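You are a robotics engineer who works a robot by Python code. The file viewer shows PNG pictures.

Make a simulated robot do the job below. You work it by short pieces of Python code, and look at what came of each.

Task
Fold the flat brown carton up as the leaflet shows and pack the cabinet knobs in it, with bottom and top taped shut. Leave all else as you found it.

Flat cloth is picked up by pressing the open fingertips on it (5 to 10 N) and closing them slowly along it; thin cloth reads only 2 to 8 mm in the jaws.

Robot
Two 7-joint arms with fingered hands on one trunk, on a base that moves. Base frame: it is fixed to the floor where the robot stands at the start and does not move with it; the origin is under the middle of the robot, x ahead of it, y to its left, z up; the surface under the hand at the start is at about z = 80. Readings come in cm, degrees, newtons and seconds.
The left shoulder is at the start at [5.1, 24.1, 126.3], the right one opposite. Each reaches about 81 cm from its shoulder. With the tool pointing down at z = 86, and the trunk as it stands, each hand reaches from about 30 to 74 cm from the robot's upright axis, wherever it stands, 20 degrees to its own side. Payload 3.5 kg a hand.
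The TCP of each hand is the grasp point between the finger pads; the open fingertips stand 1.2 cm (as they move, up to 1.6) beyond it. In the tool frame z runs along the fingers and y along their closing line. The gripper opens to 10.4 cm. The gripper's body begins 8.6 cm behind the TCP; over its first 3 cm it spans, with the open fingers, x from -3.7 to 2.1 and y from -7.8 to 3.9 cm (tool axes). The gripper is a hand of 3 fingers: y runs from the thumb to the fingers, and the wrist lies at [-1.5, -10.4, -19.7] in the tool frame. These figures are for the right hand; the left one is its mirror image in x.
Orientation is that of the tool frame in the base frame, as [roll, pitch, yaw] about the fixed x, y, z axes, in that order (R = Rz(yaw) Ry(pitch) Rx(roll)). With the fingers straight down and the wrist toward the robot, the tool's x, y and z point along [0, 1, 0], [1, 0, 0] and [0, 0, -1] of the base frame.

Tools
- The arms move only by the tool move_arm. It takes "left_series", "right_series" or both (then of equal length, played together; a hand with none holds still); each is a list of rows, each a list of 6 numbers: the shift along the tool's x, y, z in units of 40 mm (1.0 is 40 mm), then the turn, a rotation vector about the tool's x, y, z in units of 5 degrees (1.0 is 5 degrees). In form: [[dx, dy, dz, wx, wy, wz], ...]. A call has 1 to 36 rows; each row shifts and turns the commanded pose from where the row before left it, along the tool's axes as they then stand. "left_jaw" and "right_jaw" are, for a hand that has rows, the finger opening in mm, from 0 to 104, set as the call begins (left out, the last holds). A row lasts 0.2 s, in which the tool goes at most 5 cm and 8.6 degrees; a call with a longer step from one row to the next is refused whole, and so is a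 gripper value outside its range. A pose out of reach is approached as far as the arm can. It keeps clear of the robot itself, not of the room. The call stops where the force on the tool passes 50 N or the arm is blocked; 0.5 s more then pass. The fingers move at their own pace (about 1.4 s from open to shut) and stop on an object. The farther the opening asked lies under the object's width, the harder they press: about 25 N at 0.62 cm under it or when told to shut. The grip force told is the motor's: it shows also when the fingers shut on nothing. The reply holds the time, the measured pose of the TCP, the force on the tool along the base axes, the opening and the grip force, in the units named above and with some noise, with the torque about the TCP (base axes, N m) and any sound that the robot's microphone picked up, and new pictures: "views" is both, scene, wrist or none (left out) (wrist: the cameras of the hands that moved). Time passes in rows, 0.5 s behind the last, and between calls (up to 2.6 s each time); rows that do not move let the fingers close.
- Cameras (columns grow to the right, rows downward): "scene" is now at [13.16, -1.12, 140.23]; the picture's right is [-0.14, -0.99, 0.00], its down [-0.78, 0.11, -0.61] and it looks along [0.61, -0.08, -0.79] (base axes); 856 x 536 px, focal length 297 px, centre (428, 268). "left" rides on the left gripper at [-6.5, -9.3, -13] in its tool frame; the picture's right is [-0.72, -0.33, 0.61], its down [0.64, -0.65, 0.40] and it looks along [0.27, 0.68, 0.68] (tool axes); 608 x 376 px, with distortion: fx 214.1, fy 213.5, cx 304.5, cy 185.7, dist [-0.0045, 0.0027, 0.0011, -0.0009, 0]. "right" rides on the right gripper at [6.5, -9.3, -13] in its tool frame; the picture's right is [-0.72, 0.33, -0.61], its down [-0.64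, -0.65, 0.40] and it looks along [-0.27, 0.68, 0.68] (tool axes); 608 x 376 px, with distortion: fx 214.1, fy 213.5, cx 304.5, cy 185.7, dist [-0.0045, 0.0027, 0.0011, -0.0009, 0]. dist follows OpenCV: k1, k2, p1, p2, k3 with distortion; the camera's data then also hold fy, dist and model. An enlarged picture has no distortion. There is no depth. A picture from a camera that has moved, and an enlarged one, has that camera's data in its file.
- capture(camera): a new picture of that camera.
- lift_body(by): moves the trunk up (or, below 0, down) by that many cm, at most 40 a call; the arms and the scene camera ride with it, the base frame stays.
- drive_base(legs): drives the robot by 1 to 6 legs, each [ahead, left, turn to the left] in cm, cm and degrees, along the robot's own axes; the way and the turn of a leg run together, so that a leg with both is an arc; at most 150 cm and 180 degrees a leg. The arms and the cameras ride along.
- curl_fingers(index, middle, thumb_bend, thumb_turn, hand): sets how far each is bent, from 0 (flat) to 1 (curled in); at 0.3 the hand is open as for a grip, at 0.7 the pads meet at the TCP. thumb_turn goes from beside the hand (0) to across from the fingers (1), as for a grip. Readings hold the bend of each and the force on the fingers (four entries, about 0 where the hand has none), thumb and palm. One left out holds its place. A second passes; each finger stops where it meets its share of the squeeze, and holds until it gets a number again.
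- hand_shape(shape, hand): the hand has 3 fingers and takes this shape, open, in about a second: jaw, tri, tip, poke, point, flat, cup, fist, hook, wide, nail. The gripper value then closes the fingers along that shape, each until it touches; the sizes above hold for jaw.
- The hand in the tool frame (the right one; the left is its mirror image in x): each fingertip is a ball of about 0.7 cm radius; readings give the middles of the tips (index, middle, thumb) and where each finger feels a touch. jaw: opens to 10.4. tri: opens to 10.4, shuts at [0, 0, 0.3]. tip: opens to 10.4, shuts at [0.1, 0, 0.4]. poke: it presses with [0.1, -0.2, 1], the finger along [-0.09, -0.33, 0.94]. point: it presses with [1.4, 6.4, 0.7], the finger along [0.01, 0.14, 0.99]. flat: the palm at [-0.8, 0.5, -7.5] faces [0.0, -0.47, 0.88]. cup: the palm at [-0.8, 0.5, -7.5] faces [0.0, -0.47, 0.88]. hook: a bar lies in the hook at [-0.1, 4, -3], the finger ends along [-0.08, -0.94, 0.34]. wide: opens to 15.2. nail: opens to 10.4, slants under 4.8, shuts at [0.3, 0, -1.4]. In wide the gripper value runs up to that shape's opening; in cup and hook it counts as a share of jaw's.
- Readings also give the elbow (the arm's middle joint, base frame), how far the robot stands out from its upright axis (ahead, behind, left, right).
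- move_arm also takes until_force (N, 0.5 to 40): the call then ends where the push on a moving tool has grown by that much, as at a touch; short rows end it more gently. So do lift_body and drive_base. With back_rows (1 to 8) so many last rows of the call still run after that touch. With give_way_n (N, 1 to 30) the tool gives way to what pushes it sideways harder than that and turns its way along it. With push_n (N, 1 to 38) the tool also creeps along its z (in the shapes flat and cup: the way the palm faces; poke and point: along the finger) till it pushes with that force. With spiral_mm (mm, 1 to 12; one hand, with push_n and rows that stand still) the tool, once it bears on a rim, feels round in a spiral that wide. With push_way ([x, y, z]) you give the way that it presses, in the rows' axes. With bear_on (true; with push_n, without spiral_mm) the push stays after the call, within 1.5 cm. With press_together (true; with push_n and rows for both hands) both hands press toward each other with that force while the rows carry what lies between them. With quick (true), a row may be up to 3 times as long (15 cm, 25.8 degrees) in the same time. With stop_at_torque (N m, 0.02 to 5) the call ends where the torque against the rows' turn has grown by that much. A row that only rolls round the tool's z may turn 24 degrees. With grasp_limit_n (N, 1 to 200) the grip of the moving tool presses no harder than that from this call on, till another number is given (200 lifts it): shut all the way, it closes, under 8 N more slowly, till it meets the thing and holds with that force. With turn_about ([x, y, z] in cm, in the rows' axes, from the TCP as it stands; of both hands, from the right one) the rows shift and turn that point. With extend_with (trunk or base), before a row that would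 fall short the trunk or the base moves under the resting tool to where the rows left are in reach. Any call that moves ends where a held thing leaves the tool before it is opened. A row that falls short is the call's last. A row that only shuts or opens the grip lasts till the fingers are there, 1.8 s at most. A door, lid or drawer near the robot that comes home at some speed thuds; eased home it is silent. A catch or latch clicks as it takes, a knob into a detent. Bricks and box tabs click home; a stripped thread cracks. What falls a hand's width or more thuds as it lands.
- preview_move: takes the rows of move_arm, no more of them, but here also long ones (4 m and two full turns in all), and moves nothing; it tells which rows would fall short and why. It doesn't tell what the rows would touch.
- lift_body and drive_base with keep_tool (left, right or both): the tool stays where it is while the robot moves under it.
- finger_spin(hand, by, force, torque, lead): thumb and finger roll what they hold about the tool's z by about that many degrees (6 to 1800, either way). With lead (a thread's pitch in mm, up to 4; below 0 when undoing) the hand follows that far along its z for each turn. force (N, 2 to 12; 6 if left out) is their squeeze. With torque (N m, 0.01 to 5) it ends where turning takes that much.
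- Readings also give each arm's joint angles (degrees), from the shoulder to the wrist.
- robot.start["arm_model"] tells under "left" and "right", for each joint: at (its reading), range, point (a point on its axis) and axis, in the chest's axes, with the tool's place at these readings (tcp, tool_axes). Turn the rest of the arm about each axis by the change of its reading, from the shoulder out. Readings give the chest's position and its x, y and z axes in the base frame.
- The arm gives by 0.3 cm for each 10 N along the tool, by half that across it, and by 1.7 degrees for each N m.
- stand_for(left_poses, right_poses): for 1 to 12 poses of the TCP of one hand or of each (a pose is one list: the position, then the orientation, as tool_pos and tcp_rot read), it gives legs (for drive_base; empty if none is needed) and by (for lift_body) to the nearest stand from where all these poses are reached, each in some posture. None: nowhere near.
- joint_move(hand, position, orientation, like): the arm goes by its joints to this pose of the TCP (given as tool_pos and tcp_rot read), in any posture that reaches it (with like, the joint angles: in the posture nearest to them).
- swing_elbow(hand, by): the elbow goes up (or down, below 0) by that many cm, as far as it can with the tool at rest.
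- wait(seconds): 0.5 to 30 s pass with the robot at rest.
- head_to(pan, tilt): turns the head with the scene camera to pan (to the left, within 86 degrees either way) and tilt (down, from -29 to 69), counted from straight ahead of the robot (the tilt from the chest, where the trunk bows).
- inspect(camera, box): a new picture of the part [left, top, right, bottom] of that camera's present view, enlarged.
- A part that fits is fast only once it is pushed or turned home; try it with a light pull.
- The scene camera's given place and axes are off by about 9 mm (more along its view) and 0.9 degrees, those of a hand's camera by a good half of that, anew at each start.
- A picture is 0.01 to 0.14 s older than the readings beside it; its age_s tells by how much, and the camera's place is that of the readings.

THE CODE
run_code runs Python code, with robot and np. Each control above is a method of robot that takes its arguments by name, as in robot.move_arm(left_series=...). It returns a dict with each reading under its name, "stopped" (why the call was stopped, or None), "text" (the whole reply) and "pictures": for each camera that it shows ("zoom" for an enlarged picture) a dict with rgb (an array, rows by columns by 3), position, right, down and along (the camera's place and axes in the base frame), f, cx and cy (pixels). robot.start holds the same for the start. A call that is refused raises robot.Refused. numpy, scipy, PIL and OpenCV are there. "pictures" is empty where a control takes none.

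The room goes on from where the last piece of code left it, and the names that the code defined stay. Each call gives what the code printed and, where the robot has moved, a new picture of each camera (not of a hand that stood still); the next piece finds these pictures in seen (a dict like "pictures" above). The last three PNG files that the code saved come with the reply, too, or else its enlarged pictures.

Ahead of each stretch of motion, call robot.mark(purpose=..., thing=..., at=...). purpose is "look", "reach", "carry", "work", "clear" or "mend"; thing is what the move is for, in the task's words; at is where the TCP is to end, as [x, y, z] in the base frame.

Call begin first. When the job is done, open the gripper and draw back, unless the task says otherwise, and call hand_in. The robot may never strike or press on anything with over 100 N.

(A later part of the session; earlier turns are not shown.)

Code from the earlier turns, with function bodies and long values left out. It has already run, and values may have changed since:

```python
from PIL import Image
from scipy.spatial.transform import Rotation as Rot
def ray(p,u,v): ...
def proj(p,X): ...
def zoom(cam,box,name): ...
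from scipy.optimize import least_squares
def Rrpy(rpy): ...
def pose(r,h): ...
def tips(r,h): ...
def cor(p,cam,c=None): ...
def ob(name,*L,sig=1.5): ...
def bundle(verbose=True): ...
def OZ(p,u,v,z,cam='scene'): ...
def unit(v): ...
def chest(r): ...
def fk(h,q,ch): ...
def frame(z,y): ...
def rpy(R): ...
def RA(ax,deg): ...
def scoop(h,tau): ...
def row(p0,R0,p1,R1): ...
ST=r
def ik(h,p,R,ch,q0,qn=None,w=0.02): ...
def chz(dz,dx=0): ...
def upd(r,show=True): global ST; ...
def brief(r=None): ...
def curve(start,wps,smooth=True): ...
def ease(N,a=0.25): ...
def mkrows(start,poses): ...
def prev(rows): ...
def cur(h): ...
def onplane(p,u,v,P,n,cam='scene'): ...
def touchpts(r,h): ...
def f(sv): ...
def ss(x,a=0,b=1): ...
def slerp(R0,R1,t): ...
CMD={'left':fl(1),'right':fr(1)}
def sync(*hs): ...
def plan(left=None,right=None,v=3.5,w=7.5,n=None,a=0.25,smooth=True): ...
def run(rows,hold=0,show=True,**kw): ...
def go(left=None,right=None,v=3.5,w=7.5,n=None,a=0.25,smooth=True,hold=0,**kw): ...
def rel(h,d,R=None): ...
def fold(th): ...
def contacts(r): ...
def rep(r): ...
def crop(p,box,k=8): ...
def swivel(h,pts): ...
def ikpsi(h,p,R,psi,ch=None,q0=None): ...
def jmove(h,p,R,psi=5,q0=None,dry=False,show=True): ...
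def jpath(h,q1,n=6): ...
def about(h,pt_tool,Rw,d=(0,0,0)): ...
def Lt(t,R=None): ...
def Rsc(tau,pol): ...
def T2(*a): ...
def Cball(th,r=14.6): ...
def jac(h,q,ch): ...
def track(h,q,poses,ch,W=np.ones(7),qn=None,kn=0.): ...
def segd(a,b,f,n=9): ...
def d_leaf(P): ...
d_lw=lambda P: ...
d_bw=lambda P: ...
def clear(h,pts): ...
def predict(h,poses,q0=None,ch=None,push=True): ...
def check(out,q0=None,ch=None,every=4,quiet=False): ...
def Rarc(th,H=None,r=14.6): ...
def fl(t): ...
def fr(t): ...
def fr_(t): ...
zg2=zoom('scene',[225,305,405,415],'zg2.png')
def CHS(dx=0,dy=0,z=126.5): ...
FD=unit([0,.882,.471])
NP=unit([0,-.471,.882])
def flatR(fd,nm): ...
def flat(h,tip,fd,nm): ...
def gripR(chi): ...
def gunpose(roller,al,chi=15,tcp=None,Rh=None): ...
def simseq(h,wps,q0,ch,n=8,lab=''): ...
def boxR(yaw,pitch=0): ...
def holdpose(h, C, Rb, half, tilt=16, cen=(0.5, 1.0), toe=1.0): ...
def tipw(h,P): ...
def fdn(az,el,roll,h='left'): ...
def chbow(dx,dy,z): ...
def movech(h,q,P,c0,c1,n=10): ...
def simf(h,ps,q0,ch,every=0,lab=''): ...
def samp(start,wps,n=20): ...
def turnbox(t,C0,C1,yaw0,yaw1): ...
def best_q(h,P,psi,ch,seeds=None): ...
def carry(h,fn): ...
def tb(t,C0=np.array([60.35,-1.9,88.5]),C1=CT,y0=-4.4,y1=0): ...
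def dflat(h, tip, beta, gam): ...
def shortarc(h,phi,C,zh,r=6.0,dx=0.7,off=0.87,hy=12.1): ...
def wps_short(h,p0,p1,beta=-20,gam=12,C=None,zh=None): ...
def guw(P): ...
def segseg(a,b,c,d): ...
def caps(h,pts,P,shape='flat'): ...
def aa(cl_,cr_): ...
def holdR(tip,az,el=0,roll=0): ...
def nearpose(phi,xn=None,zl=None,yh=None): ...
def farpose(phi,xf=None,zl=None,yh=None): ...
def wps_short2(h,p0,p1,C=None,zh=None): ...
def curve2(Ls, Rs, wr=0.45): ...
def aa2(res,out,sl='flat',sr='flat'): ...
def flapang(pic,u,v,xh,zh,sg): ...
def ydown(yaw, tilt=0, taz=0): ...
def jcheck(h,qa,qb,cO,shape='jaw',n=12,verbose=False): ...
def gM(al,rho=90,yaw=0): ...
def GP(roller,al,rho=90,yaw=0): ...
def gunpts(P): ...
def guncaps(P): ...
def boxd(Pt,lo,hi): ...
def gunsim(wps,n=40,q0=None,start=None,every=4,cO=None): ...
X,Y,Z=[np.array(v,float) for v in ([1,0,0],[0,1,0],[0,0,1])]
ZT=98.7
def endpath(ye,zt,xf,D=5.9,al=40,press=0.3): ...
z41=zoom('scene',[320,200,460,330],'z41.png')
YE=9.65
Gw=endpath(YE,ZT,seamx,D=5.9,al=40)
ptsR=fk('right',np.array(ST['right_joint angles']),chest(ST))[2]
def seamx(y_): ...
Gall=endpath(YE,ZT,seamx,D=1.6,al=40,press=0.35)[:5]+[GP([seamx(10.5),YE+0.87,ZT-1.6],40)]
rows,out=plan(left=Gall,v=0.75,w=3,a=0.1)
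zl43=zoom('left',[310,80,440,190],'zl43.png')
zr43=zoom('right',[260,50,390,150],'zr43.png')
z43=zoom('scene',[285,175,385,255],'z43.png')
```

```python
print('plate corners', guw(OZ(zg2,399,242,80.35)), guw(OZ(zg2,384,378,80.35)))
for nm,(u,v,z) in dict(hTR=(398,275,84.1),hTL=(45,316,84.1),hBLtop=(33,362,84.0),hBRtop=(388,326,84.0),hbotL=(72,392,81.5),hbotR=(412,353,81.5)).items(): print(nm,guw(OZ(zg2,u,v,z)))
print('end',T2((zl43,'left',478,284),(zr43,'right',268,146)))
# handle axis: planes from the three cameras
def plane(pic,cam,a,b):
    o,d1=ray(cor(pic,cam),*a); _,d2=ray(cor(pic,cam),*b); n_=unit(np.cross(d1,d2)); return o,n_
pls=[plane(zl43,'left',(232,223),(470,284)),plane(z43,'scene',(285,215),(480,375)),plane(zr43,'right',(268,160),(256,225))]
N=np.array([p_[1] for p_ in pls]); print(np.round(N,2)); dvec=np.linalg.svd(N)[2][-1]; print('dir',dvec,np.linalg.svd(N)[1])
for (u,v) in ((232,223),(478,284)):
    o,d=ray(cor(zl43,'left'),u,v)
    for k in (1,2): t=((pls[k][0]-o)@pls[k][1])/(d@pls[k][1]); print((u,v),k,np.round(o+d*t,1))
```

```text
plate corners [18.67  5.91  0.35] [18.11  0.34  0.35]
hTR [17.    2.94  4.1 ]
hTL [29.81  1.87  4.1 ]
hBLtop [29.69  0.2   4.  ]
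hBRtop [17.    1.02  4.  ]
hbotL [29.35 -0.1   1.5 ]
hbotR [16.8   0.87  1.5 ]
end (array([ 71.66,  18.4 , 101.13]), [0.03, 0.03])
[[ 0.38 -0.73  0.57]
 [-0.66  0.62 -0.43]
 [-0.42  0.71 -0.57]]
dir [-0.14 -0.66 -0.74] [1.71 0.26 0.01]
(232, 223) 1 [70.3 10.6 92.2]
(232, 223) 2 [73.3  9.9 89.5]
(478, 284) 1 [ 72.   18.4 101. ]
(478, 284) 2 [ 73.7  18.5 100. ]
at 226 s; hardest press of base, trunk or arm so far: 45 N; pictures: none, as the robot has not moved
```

```python
from PIL import ImageDraw
# gun model in (u,w,n); a pose is (o,Mg) with world = o + Mg@[u,-w... ] kept right-handed by using (w,u,n)
def gw(G,u,w,n): return G[0]+G[1]@np.array([w,u,n])
ha=np.radians(4.4); HA=np.array([np.cos(ha),-np.sin(ha)]); HB=np.array([np.sin(ha),np.cos(ha)])
def hpt(s_,b,n): q_=np.array([17.0,1.93])+HA*s_+HB*b; return (q_[0],q_[1],n)
HW,HN0,HN1=1.1,1.3,4.3
def gunlines():
    L=[]
    for b in (-HW,HW):
        for n in (HN0,HN1): L.append([hpt(0,b,n),hpt(12.9,b,n)])
    for s_ in (0,12.9): L.append([hpt(s_,-HW,HN0),hpt(s_,HW,HN0),hpt(s_,HW,HN1),hpt(s_,-HW,HN1),hpt(s_,-HW,HN0)])
    L.append([(0,-.3,0),(1.35,-.32,0),(4.54,.19,0),(18.11,.34,0),(18.67,5.91,0),(5.73,4.97,0),(.84,3.23,0),(0,-.3,0)])
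    an=np.linspace(0,2*np.pi,33)
    for n in (.5,5.5): L.append([(11+5.4*np.cos(x),5.05+5.4*np.sin(x),n) for x in an])
    for n in (.5,5.7): L.append([(1.22*np.cos(x),1.22*np.sin(x),n) for x in an])
    L.append([(1.37,2.5,.4),(1.37,2.5,5.6),(2.11,1.49,5.6)])
    return L
def overlay(pic,cam,G,name):
    im=Image.fromarray(np.asarray(pic['rgb']).astype('uint8')); d=ImageDraw.Draw(im); pc=cor(pic,cam)
    for l in gunlines(): d.line([tuple(proj(pc,gw(G,*x))) for x in l],fill=(0,255,0),width=1)
    im.save(name)
def fitgun(G0_,pts,lines=(),extra=None):
    def mk(x): return (G0_[0]+x[:3],Rot.from_rotvec(x[3:]).as_matrix()@G0_[1])
    def res(x):
        G=mk(x); o=[]
        for pic,cam,uv,m in pts:
            oo,d=ray(cor(pic,cam),*uv); v=gw(G,*m)-oo; o+=list(v-d*(v@d)/(d@d))
        for pic,cam,a,b,ms in lines:
            oo,n_=plane(pic,cam,a,b)
            for m in ms: o.append((gw(G,*m)-oo)@n_)
        if extra: o+=list(extra(G))
        return np.array(o)
    so=least_squares(res,np.zeros(6)); print('rms',np.sqrt((so.fun**2).mean()).round(3),'max',np.abs(so.fun).max().round(2)); return mk(so.x)
uu=unit([0.12,0.7,0.7]); nn=unit([0.98,-0.17,0]); nn=unit(nn-uu*(nn@uu)); Ginit=(np.array([66,-3,81.2]),np.array([np.cross(uu,nn),uu,nn]).T)
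pts_=[(zl43,'left',(268,127),(18.67,5.91,0)),(zl43,'left',(211,219),(18.11,.34,0)),(zl43,'left',(479,284),hpt(12.9,0,2.8)),(zr43,'right',(268,146),hpt(12.7,0,2.8))]
ln=[(z43,'scene',(285,215),(480,375),[hpt(2,0,2.8),hpt(10,0,2.8)]),(zl43,'left',(232,223),(470,284),[hpt(1,0,2.8)])]
def ontable(G): return [min(gw(G,11,5.05,n)[2] for n in (.5,5.5))-85.4]
GF=fitgun(Ginit,pts_,ln,ontable); print(np.round(GF[0],2),np.round(GF[1].T,3))
for nm,m in dict(roller=(0,0,3),rollmid=(11,5.05,3),rollhub=(11,5.05,5.5),hbase=hpt(0,0,2.8),hend=hpt(12.9,0,2.8),plateA=(18.67,5.91,0),plateT=(.84,3.23,0)).items(): print(nm,np.round(gw(GF,*m),1))
overlay(zl43,'left',GF,'a.png'); overlay(z43,'scene',GF,'b.png'); overlay(zr43,'right',GF,'c.png')
```

```text
rms 0.084 max 0.16
[65.58 -2.97 81.34] [[ 0.11  0.68 -0.72]
 [ 0.11  0.71  0.69]
 [ 0.99 -0.15 -0.  ]]
roller [68.5 -3.4 81.3]
rollmid [70.3  7.9 85.3]
rollhub [72.8  7.5 85.3]
hbase [70.4 10.1 91.7]
hend [ 71.7  18.6 101.3]
plateA [68.3 14.4 90. ]
plateT [66.  -0.2 79.6]
at 226 s; hardest press of base, trunk or arm so far: 45 N; pictures: a.png, b.png, c.png
```

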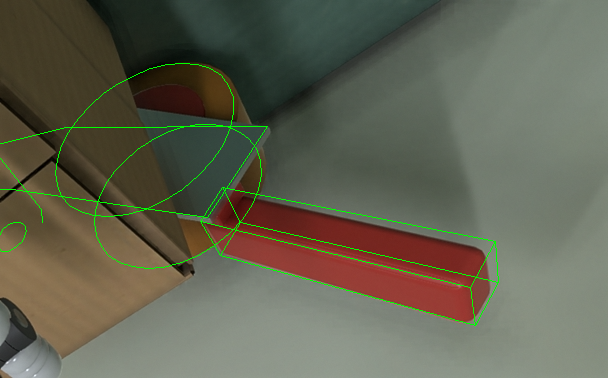

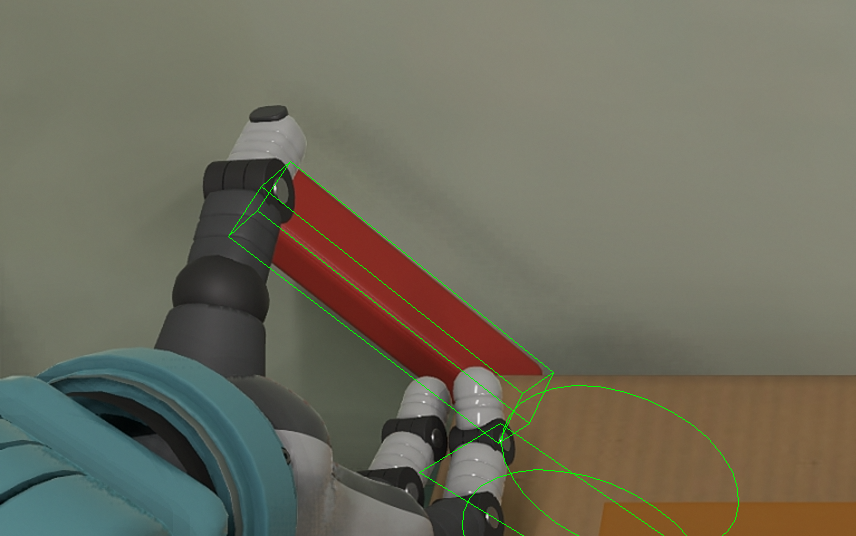

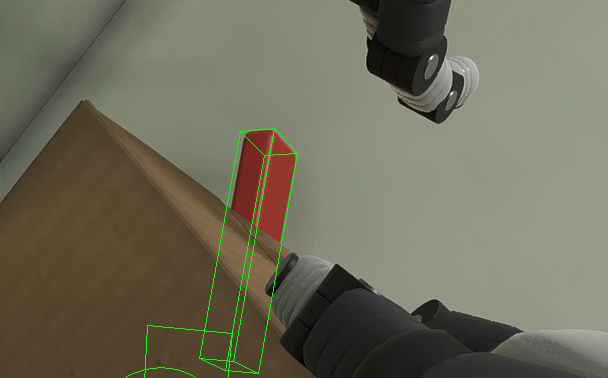

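```python
def gaxes(G):
    a_=G[1]@np.array([HA[1],HA[0],0]); b_=G[1]@np.array([HB[1],HB[0],0]); return a_,b_,G[1][:,2]
def hookpose(G,fd_,np_,s_=5.8,gam=0,x_=0.25):
    a_,b_,n_=gaxes(G); R=RA(a_,gam)@flatR(n_,-b_); c_=gw(G,*hpt(s_,0,2.8))
    return c_-R@(FD*fd_+NP*np_+np.array([x_,0,0])),R
for gam in (0,10,-10):
    P=hookpose(GF,0,-4.7,gam=gam); print(gam,np.round(P[0],1),'wrist',np.round(P[0]+P[1]@[1.5,-10.4,-19.7],1),'fd',np.round(P[1]@FD,2),'cam',np.round(P[0]+P[1]@[-6.5,-9.3,-13],1))
for zc in (122,125):
  ch=chbow(0.87,-12,zc)
  for gam in (0,10,-10):
    for fd_,np_ in ((0,0),(0,-4.7),(-2,-5)):
        P=hookpose(GF,fd_,np_,gam=gam); q,e,ea,pts=ikpsi('left',*P,15,ch,[40,15,-10,50,60,-30,100]); print(zc,gam,fd_,np_,np.round(q).astype(int),round(e,1),'elb',np.round(pts[3],1),'wr',np.round(pts[5],1))
```

```text
0 [70.5 10.6 99.3] wrist [53.5 21.6 89.9] fd [ 0.99 -0.15 -0.  ] cam [57.8 22.3 99.4]
10 [71.3 10.5 99.3] wrist [52.1 19.3 92.1] fd [ 0.99 -0.02 -0.12] cam [ 57.3  20.5 101.1]
-10 [69.7 10.8 99.3] wrist [55.5 23.6 87.8] fd [ 0.95 -0.28  0.12] cam [58.7 24.  97.8]
122 0 0 0 [ 54  12   1  11 142 -60  -9] 1.1 elb [ 30.8  18.6 104.1] wr [52.7 24.6 87.9]
122 0 0 -4.7 [ 46  12  -5  34 145 -48  -3] 0.0 elb [ 27.9  17.8 100.7] wr [53.5 21.6 89.9]
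122 0 -2 -5 [ 61   4  58  11  82 -62  -8] 0.2 elb [ 32.1  16.7 105.4] wr [55.2 21.  90.3]
122 10 0 0 [ 41  13  -3  40 143 -38  -1] 0.0 elb [26.  18.5 99.1] wr [51.8 22.9 89. ]
122 10 0 -4.7 [ 38  11  -6  53 138 -27   6] 0.0 elb [24.7 17.6 97.8] wr [52.1 19.3 92.1]
122 10 -2 -5 [ 44  10  -7  43 144 -30   0] 0.0 elb [27.2 17.1 99.8] wr [54.1 19.1 92.1]
122 -10 0 0 [ 55  13   4  11 136 -67  -7] 3.5 elb [ 30.7  19.  104.2] wr [52.6 25.5 88.1]
122 -10 0 -4.7 [ 56  11   2  11 139 -67  -8] 1.3 elb [ 31.4  17.8 104.7] wr [53.9 23.2 89. ]
122 -10 -2 -5 [ 58  10   0  11 140 -64  -8] 2.0 elb [ 31.9  17.3 105.3] wr [54.8 22.2 90. ]
125 0 0 0 [ 52  12   1  11 143 -58 -11] 2.7 elb [ 29.5  18.3 106.5] wr [51.1 24.  89.5]
125 0 0 -4.7 [ 54   9  -1  11 145 -58 -12] 0.8 elb [ 30.3  16.9 107.1] wr [52.6 21.3 90.7]
125 0 -2 -5 [ 55   9  -3  11 146 -55 -12] 1.7 elb [ 30.8  16.5 107.6] wr [53.5 20.5 91.8]
125 10 0 0 [ 52  10   1  11 145 -51 -14] 0.4 elb [ 29.7  17.6 106.4] wr [51.3 22.7 89.5]
125 10 0 -4.7 [ 42  10  -7  37 149 -35  -7] 0.0 elb [ 26.2  16.9 102.6] wr [52.1 19.3 92.1]
125 10 -2 -5 [ 57   3  42  11 102 -50 -12] 0.1 elb [ 31.1  15.7 107.8] wr [54.  19.  92.1]
125 -10 0 0 [ 52  13   2  11 139 -65  -9] 5.0 elb [ 29.5  18.8 106.5] wr [50.9 25.  89.7]
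125 -10 0 -4.7 [ 53  11   0  11 140 -66 -10] 2.7 elb [ 30.1  17.6 107. ] wr [52.1 22.7 90.5]
125 -10 -2 -5 [ 55  10  -1  11 141 -63 -10] 3.4 elb [ 30.6  17.1 107.5] wr [53.1 21.8 91.5]
at 226 s; hardest press of base, trunk or arm so far: 45 N; pictures: none, as the robot has not moved
```

```python
GAM=3
Ppre=hookpose(GF,4.0,0.5,s_=6.5,gam=GAM); print('pre',np.round(Ppre[0],1))
Phi=(Ppre[0]+[-1.5,0,17],Ppre[1])
ptsR=fk('right',np.array(ST['right_joint angles']),chest(ST))[2]; cR=caps('right',ptsR,pose(ST,'right'))
qa=np.array(ST['left_joint angles'])
for psi in (10,20):
    qg,e,ea,pts=ikpsi('left',*Phi,psi,None,[40,15,-10,50,140,-40,0]); print(np.round(qg),round(e,2),np.round(pts[3],1),np.round(pts[5],1))
    print(jcheck('left',qa,qg,cR,verbose=(psi==10),n=10))
```

```text
pre [67.2 15.3 96.5]
[ 32.  13.   6.  51. 128. -44.  13.] 0.0 [ 21.4  19.3 111. ] [ 47.9  25.7 104.7]
   tcp [ 55.4   8.1 111.6] f [ 54.2   6.  103.2] th [ 54.   10.1 119.7] cam [ 42.3  16.6 118.9] elb [ 15.2  23.5 109.1] aa 6.6
   tcp [ 56.3   8.1 107.9] f [ 54.4   3.  101.2] th [ 55.8  12.9 115. ] cam [ 43.2  17.4 114.1] elb [ 15.8  23.1 109.2] aa 3.6
   tcp [ 56.7   7.6 104.9] f [ 54.8   0.1 101. ] th [ 56.3  14.6 109.8] cam [ 43.1  16.8 110.2] elb [ 16.5  22.7 109.3] aa 2.0
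   tcp [ 56.8   6.6 102.9] f [ 55.8  -2.  102.4] th [ 55.8  14.7 105. ] cam [ 42.6  15.2 107.7] elb [ 17.2  22.2 109.5] aa 2.4
   tcp [ 56.8   5.2 102.2] f [ 57.6  -3.  105. ] th [ 54.5  13.3 101.5] cam [ 42.3  13.1 107.1] elb [ 17.8  21.8 109.6] aa 4.8
   tcp [ 57.1   3.9 102.8] f [ 60.2  -2.4 108. ] th [ 53.   10.8 100. ] cam [ 42.6  11.4 108.4] elb [ 18.4  21.4 109.8] aa 7.5
   tcp [ 57.9   3.2 104.8] f [ 63.3  -0.  110.9] th [ 52.1   7.9 100.8] cam [ 43.8  10.9 110.9] elb [ 19.1  21.  110. ] aa 5.3
   tcp [ 59.4   3.8 107.6] f [ 66.4   3.8 112.7] th [ 52.1   6.  103.9] cam [ 45.8  12.4 113.9] elb [ 19.7  20.5 110.3] aa 5.3
   tcp [ 61.4   6.  110.5] f [ 69.3   8.5 113.3] th [ 53.2   6.  108.3] cam [ 48.3  15.8 116.1] elb [ 20.3  20.1 110.5] aa 9.0
   tcp [ 63.6  10.  112.8] f [ 71.5  13.6 112.2] th [ 55.2   8.8 112.7] cam [ 50.8  20.9 116.3] elb [ 20.9  19.7 110.7] aa 14.8
   tcp [ 65.7  15.3 113.5] f [ 72.9  18.4 109.8] th [ 57.5  14.2 115.7] cam [ 52.6  26.5 114.1] elb [ 21.4  19.3 111. ] aa 20.1
(2.0, ('fing', 'fing'), 6.4)
[ 32.  17.  -3.  51. 140. -40.   8.] 0.0 [ 21.2  20.9 111.4] [ 47.9  25.7 104.7]
(0.5, ('fing', 'fing'), 6.4)
at 226 s; hardest press of base, trunk or arm so far: 45 N; pictures: none, as the robot has not moved
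```

```python
for d1 in ([0,0,9],[2,3,9],[3,0,11]):
    pr=predict('left',samp(pose(ST,'left'),[(pose(ST,'left')[0]+d1,pose(ST,'left')[1])],6)); qa=pr[-1][0]; print(d1,np.round(qa),np.round(pr[-1][3][3],1))
    qg,e,ea,pts=ikpsi('left',*Phi,8,None,[40,15,-10,50,140,-40,0])
    zmin=99e9
    for t in np.linspace(0,1,21):
        a,B,pts,_=fk('left',qa+(qg-qa)*t,chest(ST))
        for v in ([0,7.4,-3],[0,4,-.3],[-5.7,5.8,-4.6],[2.8,2,-7],[-6.5,-9.3,-13]):
            P_=a+B@np.array(v); zmin=min(zmin,boxd(P_,np.array([47.5,-14.6,80]),np.array([65.6,9.8,99])))
    print('  ',jcheck('left',qa,qg,cR,n=16),'box',round(zmin,1),'min tcp z',min(fk('left',qa+(qg-qa)*t,chest(ST))[0][2] for t in np.linspace(0,1,21)).round(1))
```

```text
[0, 0, 9] [  31.   23.  -22.  126.   17.  -89. -138.] [ 20.3  23.1 111.7]
   (7.3, ('thumb', 'fing'), 6.4) box 8.8 min tcp z 109.5
[2, 3, 9] [  32.   27.  -19.  122.   22.  -85. -140.] [ 20.3  25.  112.7]
   (9.0, ('thumb', 'fing'), 6.4) box 9.1 min tcp z 110.0
[3, 0, 11] [  38.   22.  -22.  119.   19.  -89. -139.] [ 23.   22.3 113.4]
   (8.3, ('thumb', 'fing'), 6.4) box 10.6 min tcp z 111.0
at 226 s; hardest press of base, trunk or arm so far: 45 N; pictures: none, as the robot has not moved
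```

```python
robot.mark(purpose='mend',thing='tape gun: take the fallen gun by its handle',at=[float(x) for x in hookpose(GF,0,-4.7,gam=GAM)[0]])
sync(); r=go(left=[rel('left',[1,0,8])],v=3,show=False)
r=robot.hand_shape(shape='hook',hand='left'); upd(r,False)
qg,e,ea,pts=ikpsi('left',*Phi,8,None,[40,15,-10,50,140,-40,0])
r=robot.joint_move(hand='left',position=[float(x) for x in Phi[0]],orientation=[float(x) for x in rpy(Phi[1])],like=[float(x) for x in qg]); upd(r); sync('left')
FT_=np.array(ST['left_fingertips']); print(FT_,ST['left_bend'],'fd,np',np.round(FT_@FD,2),np.round(FT_@NP,2))
z44=zoom('scene',[240,120,400,260],'z44.png')
```

```text
Traceback (most recent call last):
  File "code147", line 5, in <module>
    r=robot.joint_move(hand='left',position=[float(x) for x in Phi[0]],orientation=[float(x) for x in rpy(Phi[1])],like=[float(x) for x in qg]); upd(r); sync('left')
Refused: it found no way there; nothing moved
at 229 s; hardest press of base, trunk or arm so far: 45 N; pictures: scene, right, left
```

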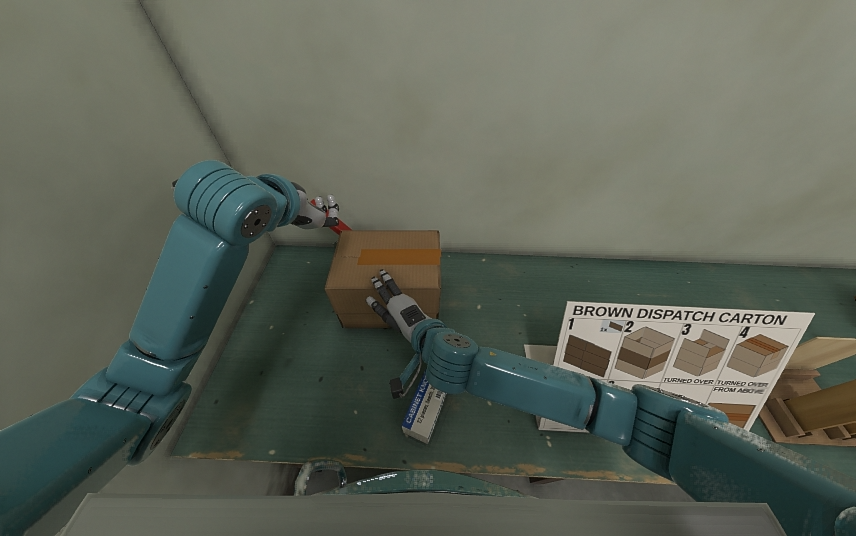

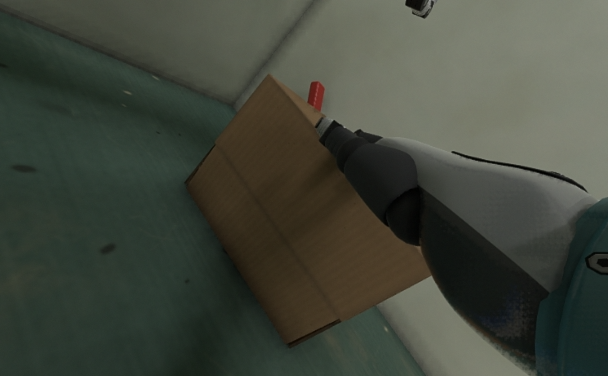

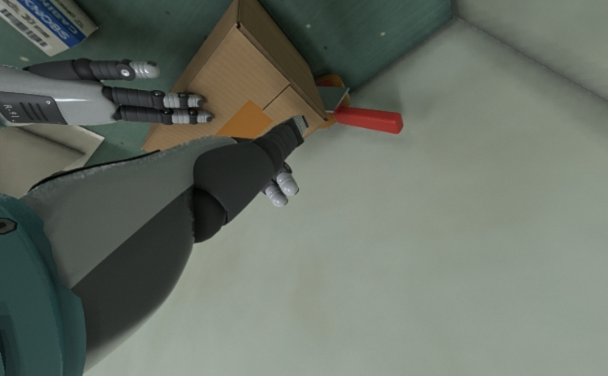

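```python
brief(); sync()
FT_=np.array(ST['left_fingertips']); print(FT_,ST['left_bend'],'fd,np',np.round(FT_@FD,2),np.round(FT_@NP,2))
qa=np.array(ST['left_joint angles'])
def jdip(qa,qg):
    Ps=[fk('left',qa+(qg-qa)*t,chest(ST)) for t in np.linspace(0,1,31)]; zs_=[x[0][2] for x in Ps]
    a0,a1=Ps[0][0],Ps[-1][0]; dev=max(np.linalg.norm(np.cross(x[0]-a0,unit(a1-a0))) for x in Ps)
    return round(min(zs_[0],zs_[-1])-min(zs_),1),round(dev,1)
for gam,tl,dz in ((3,0,17),(15,0,17),(25,0,17),(15,0,14)):
  for psi in (0,10,25):
    P=hookpose(GF,4.0,0.5,s_=6.5,gam=gam); P=(Ppre[0]+[-1.5,0,dz],P[1])
    qg,e,ea,pts=ikpsi('left',*P,psi,None,[40,15,-10,50,120,-40,20]); print(gam,dz,psi,np.round(qg),round(e,2),jdip(qa,qg))
```

```text
t 229.1 stopped: None
  L [56.39, 8.0, 119.53] [-89.2, -13.9, -90.3] F [-0.5, -0.6, -0.5] M [0.02, -0.03, 0.02] gap 4.0 grip 0.0 ff [0.0, 0.1, 0.0, 0.1, 0.0, 0.0] 
     q [31.6, 23.5, -23.0, 123.4, 16.7, -86.2, -137.8] elb [20.44, 22.96, 111.98]
  R [43.29, -5.67, 93.46] [157.0, 0.4, 119.9] F [2.0, -0.2, 2.8] M [0.09, -0.16, 0.0] gap 0.02 grip 0.1 ff [0.3, 2.4, 0.0, 0.0, 0.1, 0.0] 
     q [31.9, 16.5, -75.3, 99.2, -17.1, -52.5, 61.4] elb [19.66, -41.79, 109.41]
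  chest [2.45, -11.96, 135.05] [0.9992, 0.0016, -0.0412] out [55.7, 24.0, 41.9, 36.1] base [0.87, -12.29, -0.0]
  >> right_touch: [[1.2, 9.4, -1.87], [-1.09, 10.38, -1.38], -]
  >> hardest press of base, trunk or arm so far: 45 N
  >> stops so far: 1
[[-0.88  3.45 -1.43]
 [ 0.98  4.07 -0.82]
 [-4.79  5.   -4.23]] [0.57, 0.48, 0.76, 0.13] fd,np [2.37 3.2  2.42] [-2.89 -2.64 -6.09]
3 17 0 [ 33.   9.  15.  52. 117. -47.  16.] 0.0 (np.float64(4.2), np.float64(10.2))
3 17 10 [ 32.  13.   6.  52. 128. -44.  13.] 0.0 (np.float64(4.8), np.float64(11.9))
3 17 25 [ 32.  19.  -8.  52. 147. -39.   5.] 0.0 (np.float64(5.5), np.float64(14.3))
15 17 0 [ 25.   6.  14.  71.  96. -31.  39.] 0.0 (np.float64(1.7), np.float64(8.8))
15 17 10 [ 24.  11.   5.  71. 106. -25.  36.] 0.0 (np.float64(2.2), np.float64(10.3))
15 17 25 [ 24.  20.  -7.  71. 129. -17.  25.] 0.0 (np.float64(2.5), np.float64(12.2))
25 17 0 [ 23.  27. -19.  82. 164.   6.  -1.] 0.04 (np.float64(0.0), np.float64(12.0))
25 17 10 [ 23.  27. -19.  82. 164.   6.  -1.] 0.03 (np.float64(0.0), np.float64(12.0))
25 17 25 [ 23.  27. -20.  82. 164.   6.  -1.] 0.01 (np.float64(0.0), np.float64(12.0))
15 14 0 [ 25.   6.  13.  64. 106. -32.  26.] 0.0 (np.float64(0.0), np.float64(9.5))
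15 14 10 [ 25.  11.   5.  64. 118. -27.  22.] 0.0 (np.float64(0.4), np.float64(11.2))
15 14 25 [ 25.  18.  -8.  64. 143. -21.   9.] 0.0 (np.float64(0.6), np.float64(13.7))
at 229 s; hardest press of base, trunk or arm so far: 45 N; pictures: none, as the robot has not moved
```

```python
P=hookpose(GF,4.0,0.5,s_=6.5,gam=15); Phi=(Ppre[0]+[-1.5,0.5,15],P[1])
qg,e,ea,pts=ikpsi('left',*Phi,8,None,[40,15,-10,50,120,-40,20]); print(np.round(qg),jdip(qa,qg),jcheck('left',qa,qg,cR,n=16))
try:
    r=robot.joint_move(hand='left',position=[float(x) for x in Phi[0]],orientation=[float(x) for x in rpy(Phi[1])],like=[float(x) for x in qg]); upd(r); sync('left')
    z44=zoom('scene',[240,120,400,260],'z44.png')
except robot.Refused as e: print('refused',e)
```

```text
[ 25.  10.   7.  66. 112. -28.  28.] (np.float64(1.0), np.float64(10.5)) (7.5, ('thumb', 'fing'), 8.8)
refused it found no way there; nothing moved
at 229 s; hardest press of base, trunk or arm so far: 45 N; pictures: scene
```

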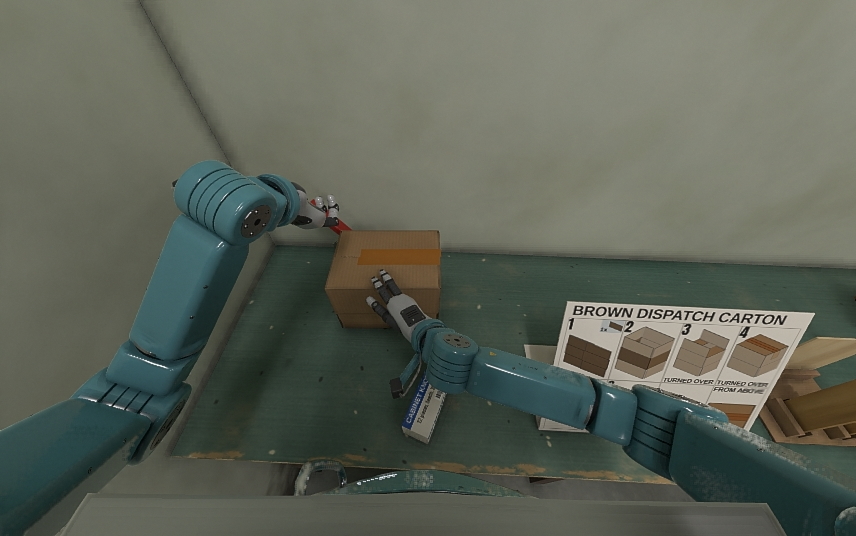

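```python
def jrows(h,qg,qa=None,wts=None):
    qa=np.array(ST[h+'_joint angles']) if qa is None else qa; ch=chest(ST); a0,B0,_,_=fk(h,qa,ch); dp=CMD[h][0]-a0; dR=CMD[h][1]@B0.T
    def f_(t):
        tt=t if wts is None else np.array([w_(t) for w_ in wts])
        a,B,_,_=fk(h,qa+(qg-qa)*tt,ch); return a+dp*(1-t),slerp(dR,np.eye(3),t)@B
    return f_
rows,out=plan(left=jrows('left',qg),v=3.5,w=8.4,a=0.1); print(len(rows['left'])); res=check(out,every=4); o=prev(rows)
```

```text
40
l 3 [ 57.2   7.5 117.4] [  29   18  -17  119   21  -84 -131] psi 24 elb [ 20.   20.8 110.5] wr [ 38.1  10.  128.9] 
l 7 [ 57.9   6.4 114.4] [  28   10   -9  113   28  -82 -119] psi 13 elb [ 19.7  17.  109.3] wr [ 40.4  11.7 127.3] 
l 11 [ 58.2   4.9 112. ] [ 28  10  -6 107  39 -77 -99] psi 12 elb [ 19.8  17.1 109.3] wr [ 42.4  13.4 125.4] 
l 15 [ 58.3   3.4 110.7] [ 28  10  -3 101  50 -70 -79] psi 11 elb [ 19.8  17.3 109.4] wr [ 44.   15.2 123.2] 
l 19 [ 58.6   2.2 110.6] [ 28  10  -1  95  60 -63 -59] psi 11 elb [ 19.7  17.5 109.3] wr [ 45.3  17.1 120.6] 
l 23 [ 59.4   1.9 111.5] [ 27  11   1  88  71 -56 -39] psi 10 elb [ 19.5  17.7 109.3] wr [ 46.1  18.8 117.8] 
l 27 [ 60.9   3.3 112.8] [ 27  11   3  82  81 -48 -20] psi 10 elb [ 19.2  17.9 109.2] wr [ 46.5  20.4 114.6] 
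l 31 [ 62.8   6.7 113.7] [ 26  11   4  76  93 -40  -1] psi 10 elb [ 18.9  18.1 109. ] wr [ 46.5  21.8 111.3] 
l 35 [ 64.8  11.8 113.1] [ 25  11   5  70 105 -32  16] psi 10 elb [ 18.4  18.3 108.8] wr [ 46.   22.9 107.8] 
l 39 [ 65.7  15.8 111.5] [ 24  12   5  66 116 -26  26] psi 11 elb [ 18.1  18.6 108.7] wr [ 45.5  23.4 105.5] 
left min clearance {'lwall': 8.8, 'leaf': 45.2, 'bwall': 25.4, 'bench': 19.3} max err 0.0 0.0
every row is in reach
left fingertips at the last pose, as now bent (base frame): [[67.0, 15.0, 112.7], [67.7, 14.0, 111.2], [67.1, 19.3, 115.4]]
at 229 s; hardest press of base, trunk or arm so far: 45 N; pictures: scene
```

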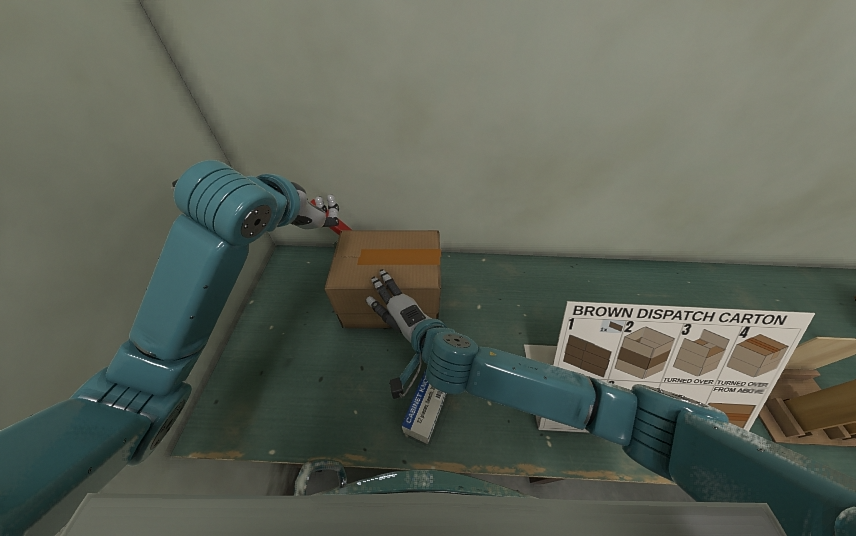

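```python
rows,out=plan(left=jrows('left',qg),n=36,a=0.03); A=np.array(rows['left']); mx=np.linalg.norm(A[:,3:],axis=1).max()*5; print(mx)
if mx>8.55: rows,out=plan(left=jrows('left',qg),v=3.5,w=8.4,a=0.1)
r=run(rows)
z44=zoom('scene',[240,120,400,280],'z44.png')
```

```text
8.825085359227563
t 238.9 stopped: None
  L [65.71, 15.88, 111.57] [-43.0, 48.4, -98.5] F [0.3, -0.1, 0.3] M [0.03, 0.02, -0.01] gap 3.99 grip 0.0 ff [0.0, 0.0, 0.0, 0.1, 0.1, 0.1] 
     q [24.6, 9.8, 8.2, 66.2, 110.3, -28.3, 28.3] elb [18.42, 17.68, 108.39]
  R [43.17, -5.65, 93.39] [157.0, 0.3, 119.8] F [-0.2, 0.8, 3.8] M [0.09, -0.2, -0.03] gap 9.61 grip 0.1 ff [0.2, 2.7, 0.0, 0.0, 0.0, 0.1] 
     q [31.9, 16.5, -75.3, 99.2, -17.1, -52.5, 61.4] elb [20.0, -41.64, 109.51]
  chest [2.4, -11.96, 135.01] [0.9991, 0.0016, -0.0414] out [69.0, 24.0, 40.5, 36.0] base [0.87, -12.29, -0.0]
  >> right_touch: [[1.23, 9.43, -1.89], [-1.04, 10.41, -1.51], -]
  >> left joints allow a turn about the tool's z of: [40.0, -80.0]
  >> hardest press of base, trunk or arm so far: 45 N
  >> stops so far: 1
at 239 s; hardest press of base, trunk or arm so far: 45 N; pictures: scene, right, left, z44.png
```

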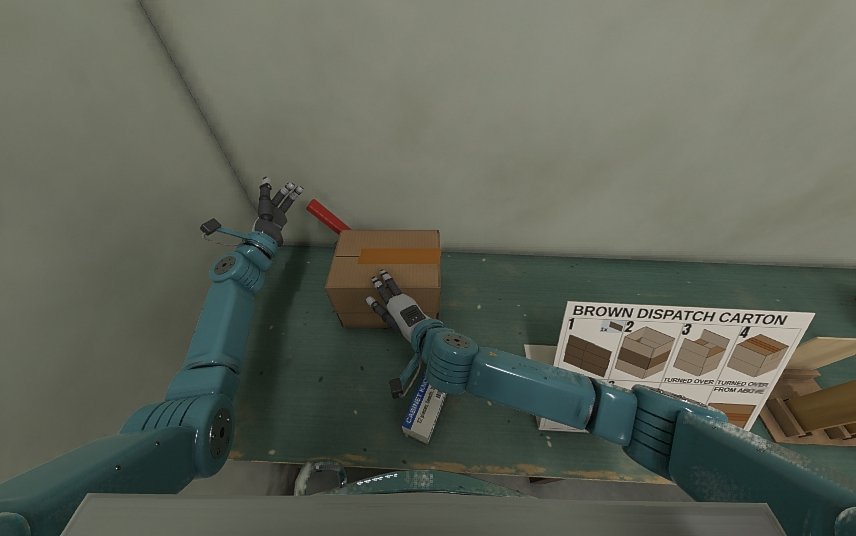

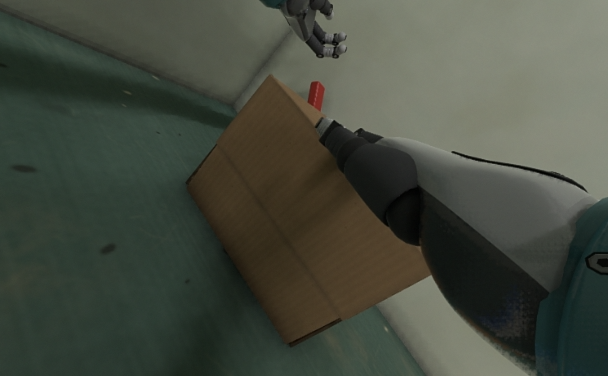

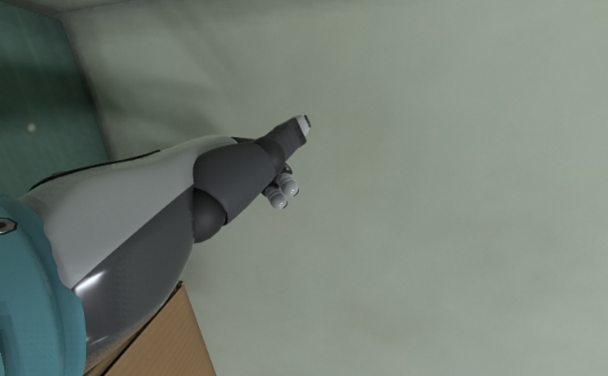

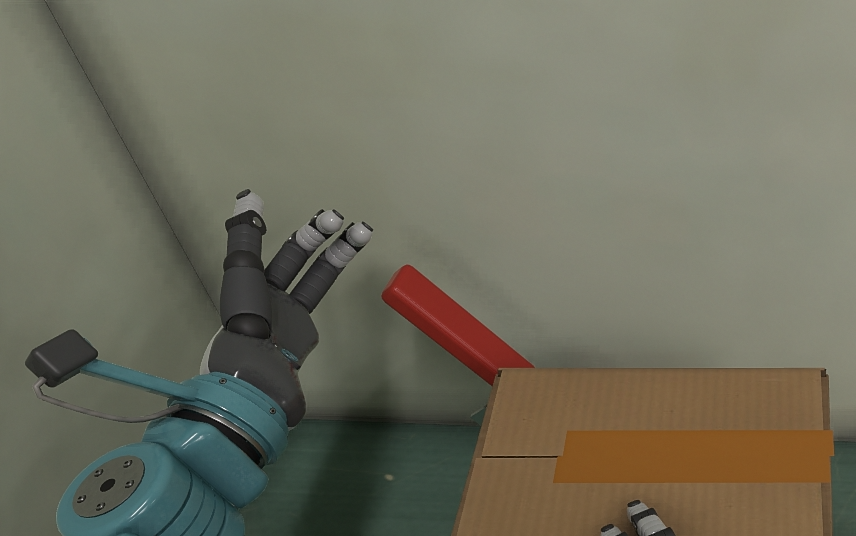

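```python
r=robot.lift_body(by=-16,keep_tool='both'); upd(r); sync()
z45=zoom('scene',[200,60,420,300],'z45.png')
```

```text
t 240.7 stopped: None
  L [65.6, 15.94, 111.66] [-43.0, 48.4, -98.5] F [-0.4, -0.2, -0.1] M [0.03, 0.02, 0.0] gap 3.99 grip 0.0 ff [0.0, 0.0, 0.1, 0.0, 0.0, 0.1] 
     q [24.1, 24.9, -8.0, 84.1, 96.4, -12.0, 63.1] elb [17.6, 24.45, 102.72]
  R [43.15, -5.63, 93.38] [157.0, 0.3, 119.8] F [-0.3, -0.4, 1.6] M [0.12, -0.19, -0.06] gap 9.61 grip 0.2 ff [0.1, 2.4, 0.0, 0.1, 0.1, 0.0] 
     q [37.2, 17.5, -73.4, 112.6, -10.1, -65.1, 55.6] elb [22.62, -42.47, 103.35]
  chest [3.8, -11.95, 127.9] [0.9971, 0.0016, -0.076] out [69.0, 24.0, 42.8, 36.5] base [0.87, -12.29, -0.0]
  >> left hand out of reach, approached as far as the arm can: row 1
  >> right_touch: [-, [-1.11, 10.41, -1.47], -]
  >> hardest press of base, trunk or arm so far: 45 N
  >> stops so far: 1
at 241 s; hardest press of base, trunk or arm so far: 45 N; pictures: scene, z45.png
```

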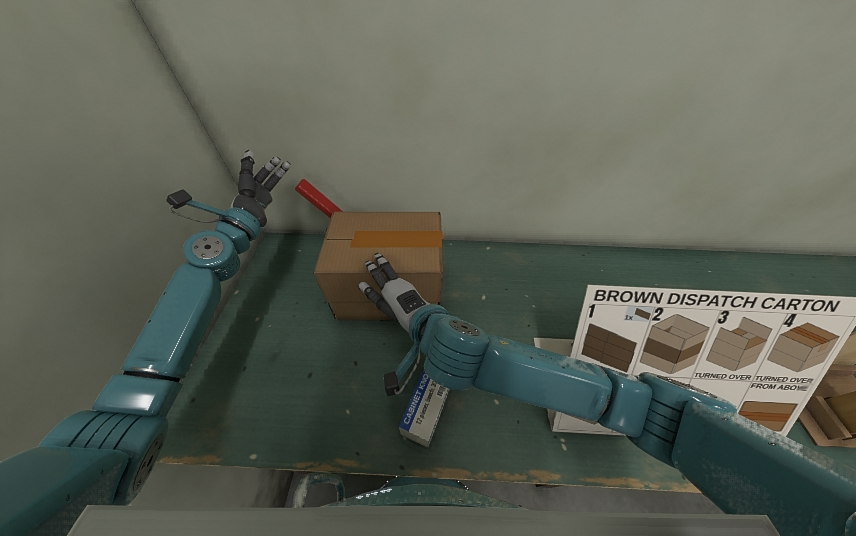

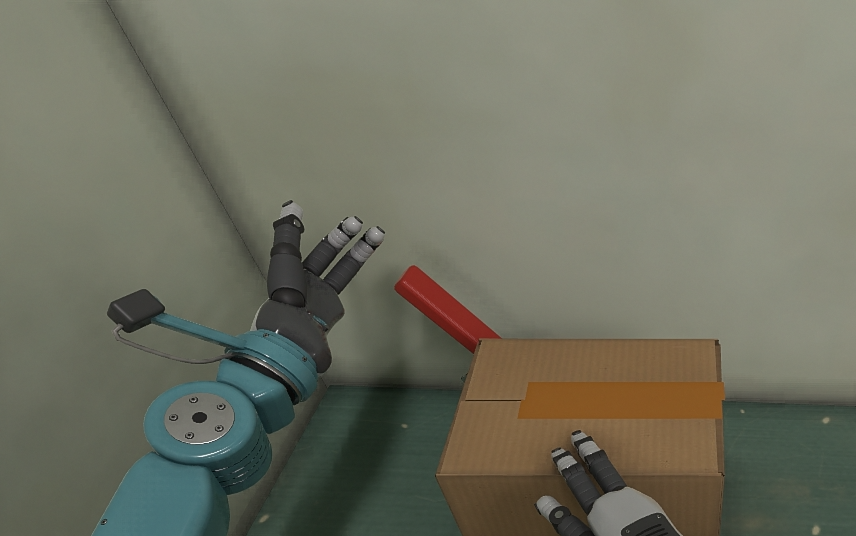

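```python
P1=hookpose(GF,7.0,1.0,s_=6.2,gam=GAM); P1h=(P1[0]+[0,0,9],P1[1]); print(np.round(P1[0],1))
rows,out=plan(left=[P1h],v=2,w=4); res=check(out,every=1); o=prev(rows)
q1=res['left'][-1][0]; ch=chbow(0.87,-12,119); print(np.round(ch[0],1))
def chbow(dx,dy,z):
    b=np.interp(z,[110,122.06,128,135,143],[11.5,6.63,4.35,2.35,0.5]); x=np.interp(z,[110,122.06,128,135,143],[7.0,4.14,2.8,1.5,0.3])
    return (np.array([x+dx,dy,z]),RA(Y,b))
ch=chbow(0.87,-12,119); q2=predict('left',[P1],q1,ch)[-1][0]
simf('left',samp(P1,[hookpose(GF,0.2,0.5,gam=GAM),hookpose(GF,0.2,-4,gam=GAM),hookpose(GF,-2,-4.8,gam=GAM)],12),q2,ch,3)
```

```text
[64.2 15.9 96.1]
l 0 [ 65.3  15.9 110.3] [ 23  19   0  80 105 -21  47] psi 21 elb [ 17.7  21.8 101.7] wr [ 45.6  24.1 103.7] 
l 1 [ 64.9  15.9 108.4] [ 24  14   7  74 112 -31  33] psi 12 elb [ 18.4  19.5 101.2] wr [ 45.8  24.9 100.9] 
l 2 [ 64.5  15.9 106.4] [ 26  11  11  66 117 -40  23] psi 7 elb [ 19.3  18.5 101.4] wr [46.2 25.7 98.2] 
l 3 [ 64.2  15.9 105.1] [ 28  11  12  59 122 -46  16] psi 7 elb [ 20.1  18.5 101.9] wr [46.5 26.3 96.3] 
left min clearance {'lwall': 6.0, 'leaf': 50.3, 'bwall': 25.7, 'bench': 10.1} max err 0.0 0.0
every row is in reach
left fingertips at the last pose, as now bent (base frame): [[66.7, 18.4, 103.4], [67.1, 16.8, 102.3], [67.5, 23.3, 104.4]]
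[  5. -12. 119.]
     l [68.9 15.4 95.9] [ 39  12  10  47 126 -47  10] psi 6 elb [25.3 18.6 94.9] wr [51.2 25.8 87.1]
     l [70.9 14.4 95.9] [ 45  12   6  37 131 -48   4] psi 6 elb [27.7 18.4 96.9] wr [53.1 24.8 87.1]
     l [70.6 11.8 98.3] [ 40  12   0  51 133 -38  10] psi 12 elb [25.8 18.2 95.2] wr [52.9 22.2 89.5]
     l [72.7 10.3 99.3] [ 45  11  -3  46 136 -38   7] psi 12 elb [27.9 17.5 96.8] wr [55.  20.7 90.5] {'lwal': 5.9, 'benc': 0.9}
at 241 s; hardest press of base, trunk or arm so far: 45 N; pictures: scene
```

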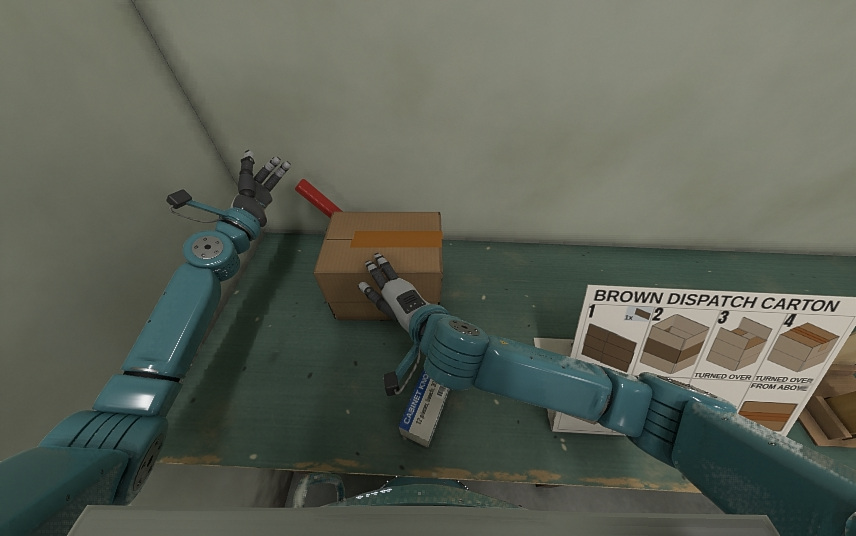

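```python
GAM=8
P1=hookpose(GF,8.0,0.3,s_=6.2,gam=GAM); P1h=(P1[0]+[0,0,8.5],P1[1])
r=go(left=[P1h],v=2,w=4,show=False)
r=robot.lift_body(by=-8.5,keep_tool='right'); upd(r); sync()
z46=zoom('scene',[220,120,380,270],'z46.png'); cl=robot.capture(camera='left')['pictures']['left']; zl46=zoom('left',[200,60,420,260],'zl46.png')
overlay(z46,'scene',GF,'z46.png'); overlay(zl46,'left',GF,'zl46.png')
```

```text
t 244.0 stopped: None
  L [63.35, 14.96, 97.01] [-36.3, 47.7, -99.1] F [-0.3, -0.2, 0.7] M [-0.01, -0.04, -0.01] gap 3.99 grip 0.0 ff [0.1, 0.1, 0.0, 0.0, 0.0, 0.0] 
     q [22.3, 3.8, 18.8, 78.4, 102.2, -41.3, 33.0] elb [18.04, 15.11, 90.51]
  R [43.26, -5.64, 93.7] [156.8, 0.4, 119.9] F [0.0, -0.6, 3.2] M [0.18, -0.18, -0.03] gap 0.0 grip 0.0 ff [2.4, 0.8, 0.0, 0.0, 0.0, 0.1] 
     q [45.4, 14.4, -68.8, 126.3, -2.8, -82.4, 49.9] elb [27.03, -40.72, 96.15]
  chest [5.86, -11.9, 119.21] [0.9905, 0.0016, -0.1375] out [67.0, 24.0, 41.3, 36.0] base [0.87, -12.29, -0.0]
  >> right_touch: [[1.07, 9.16, -1.74], [-0.99, 10.23, -1.15], -]
  >> hardest press of base, trunk or arm so far: 45 N
  >> stops so far: 1
at 244 s; hardest press of base, trunk or arm so far: 45 N; pictures: scene, right, left, z46.png, zl46.png
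```

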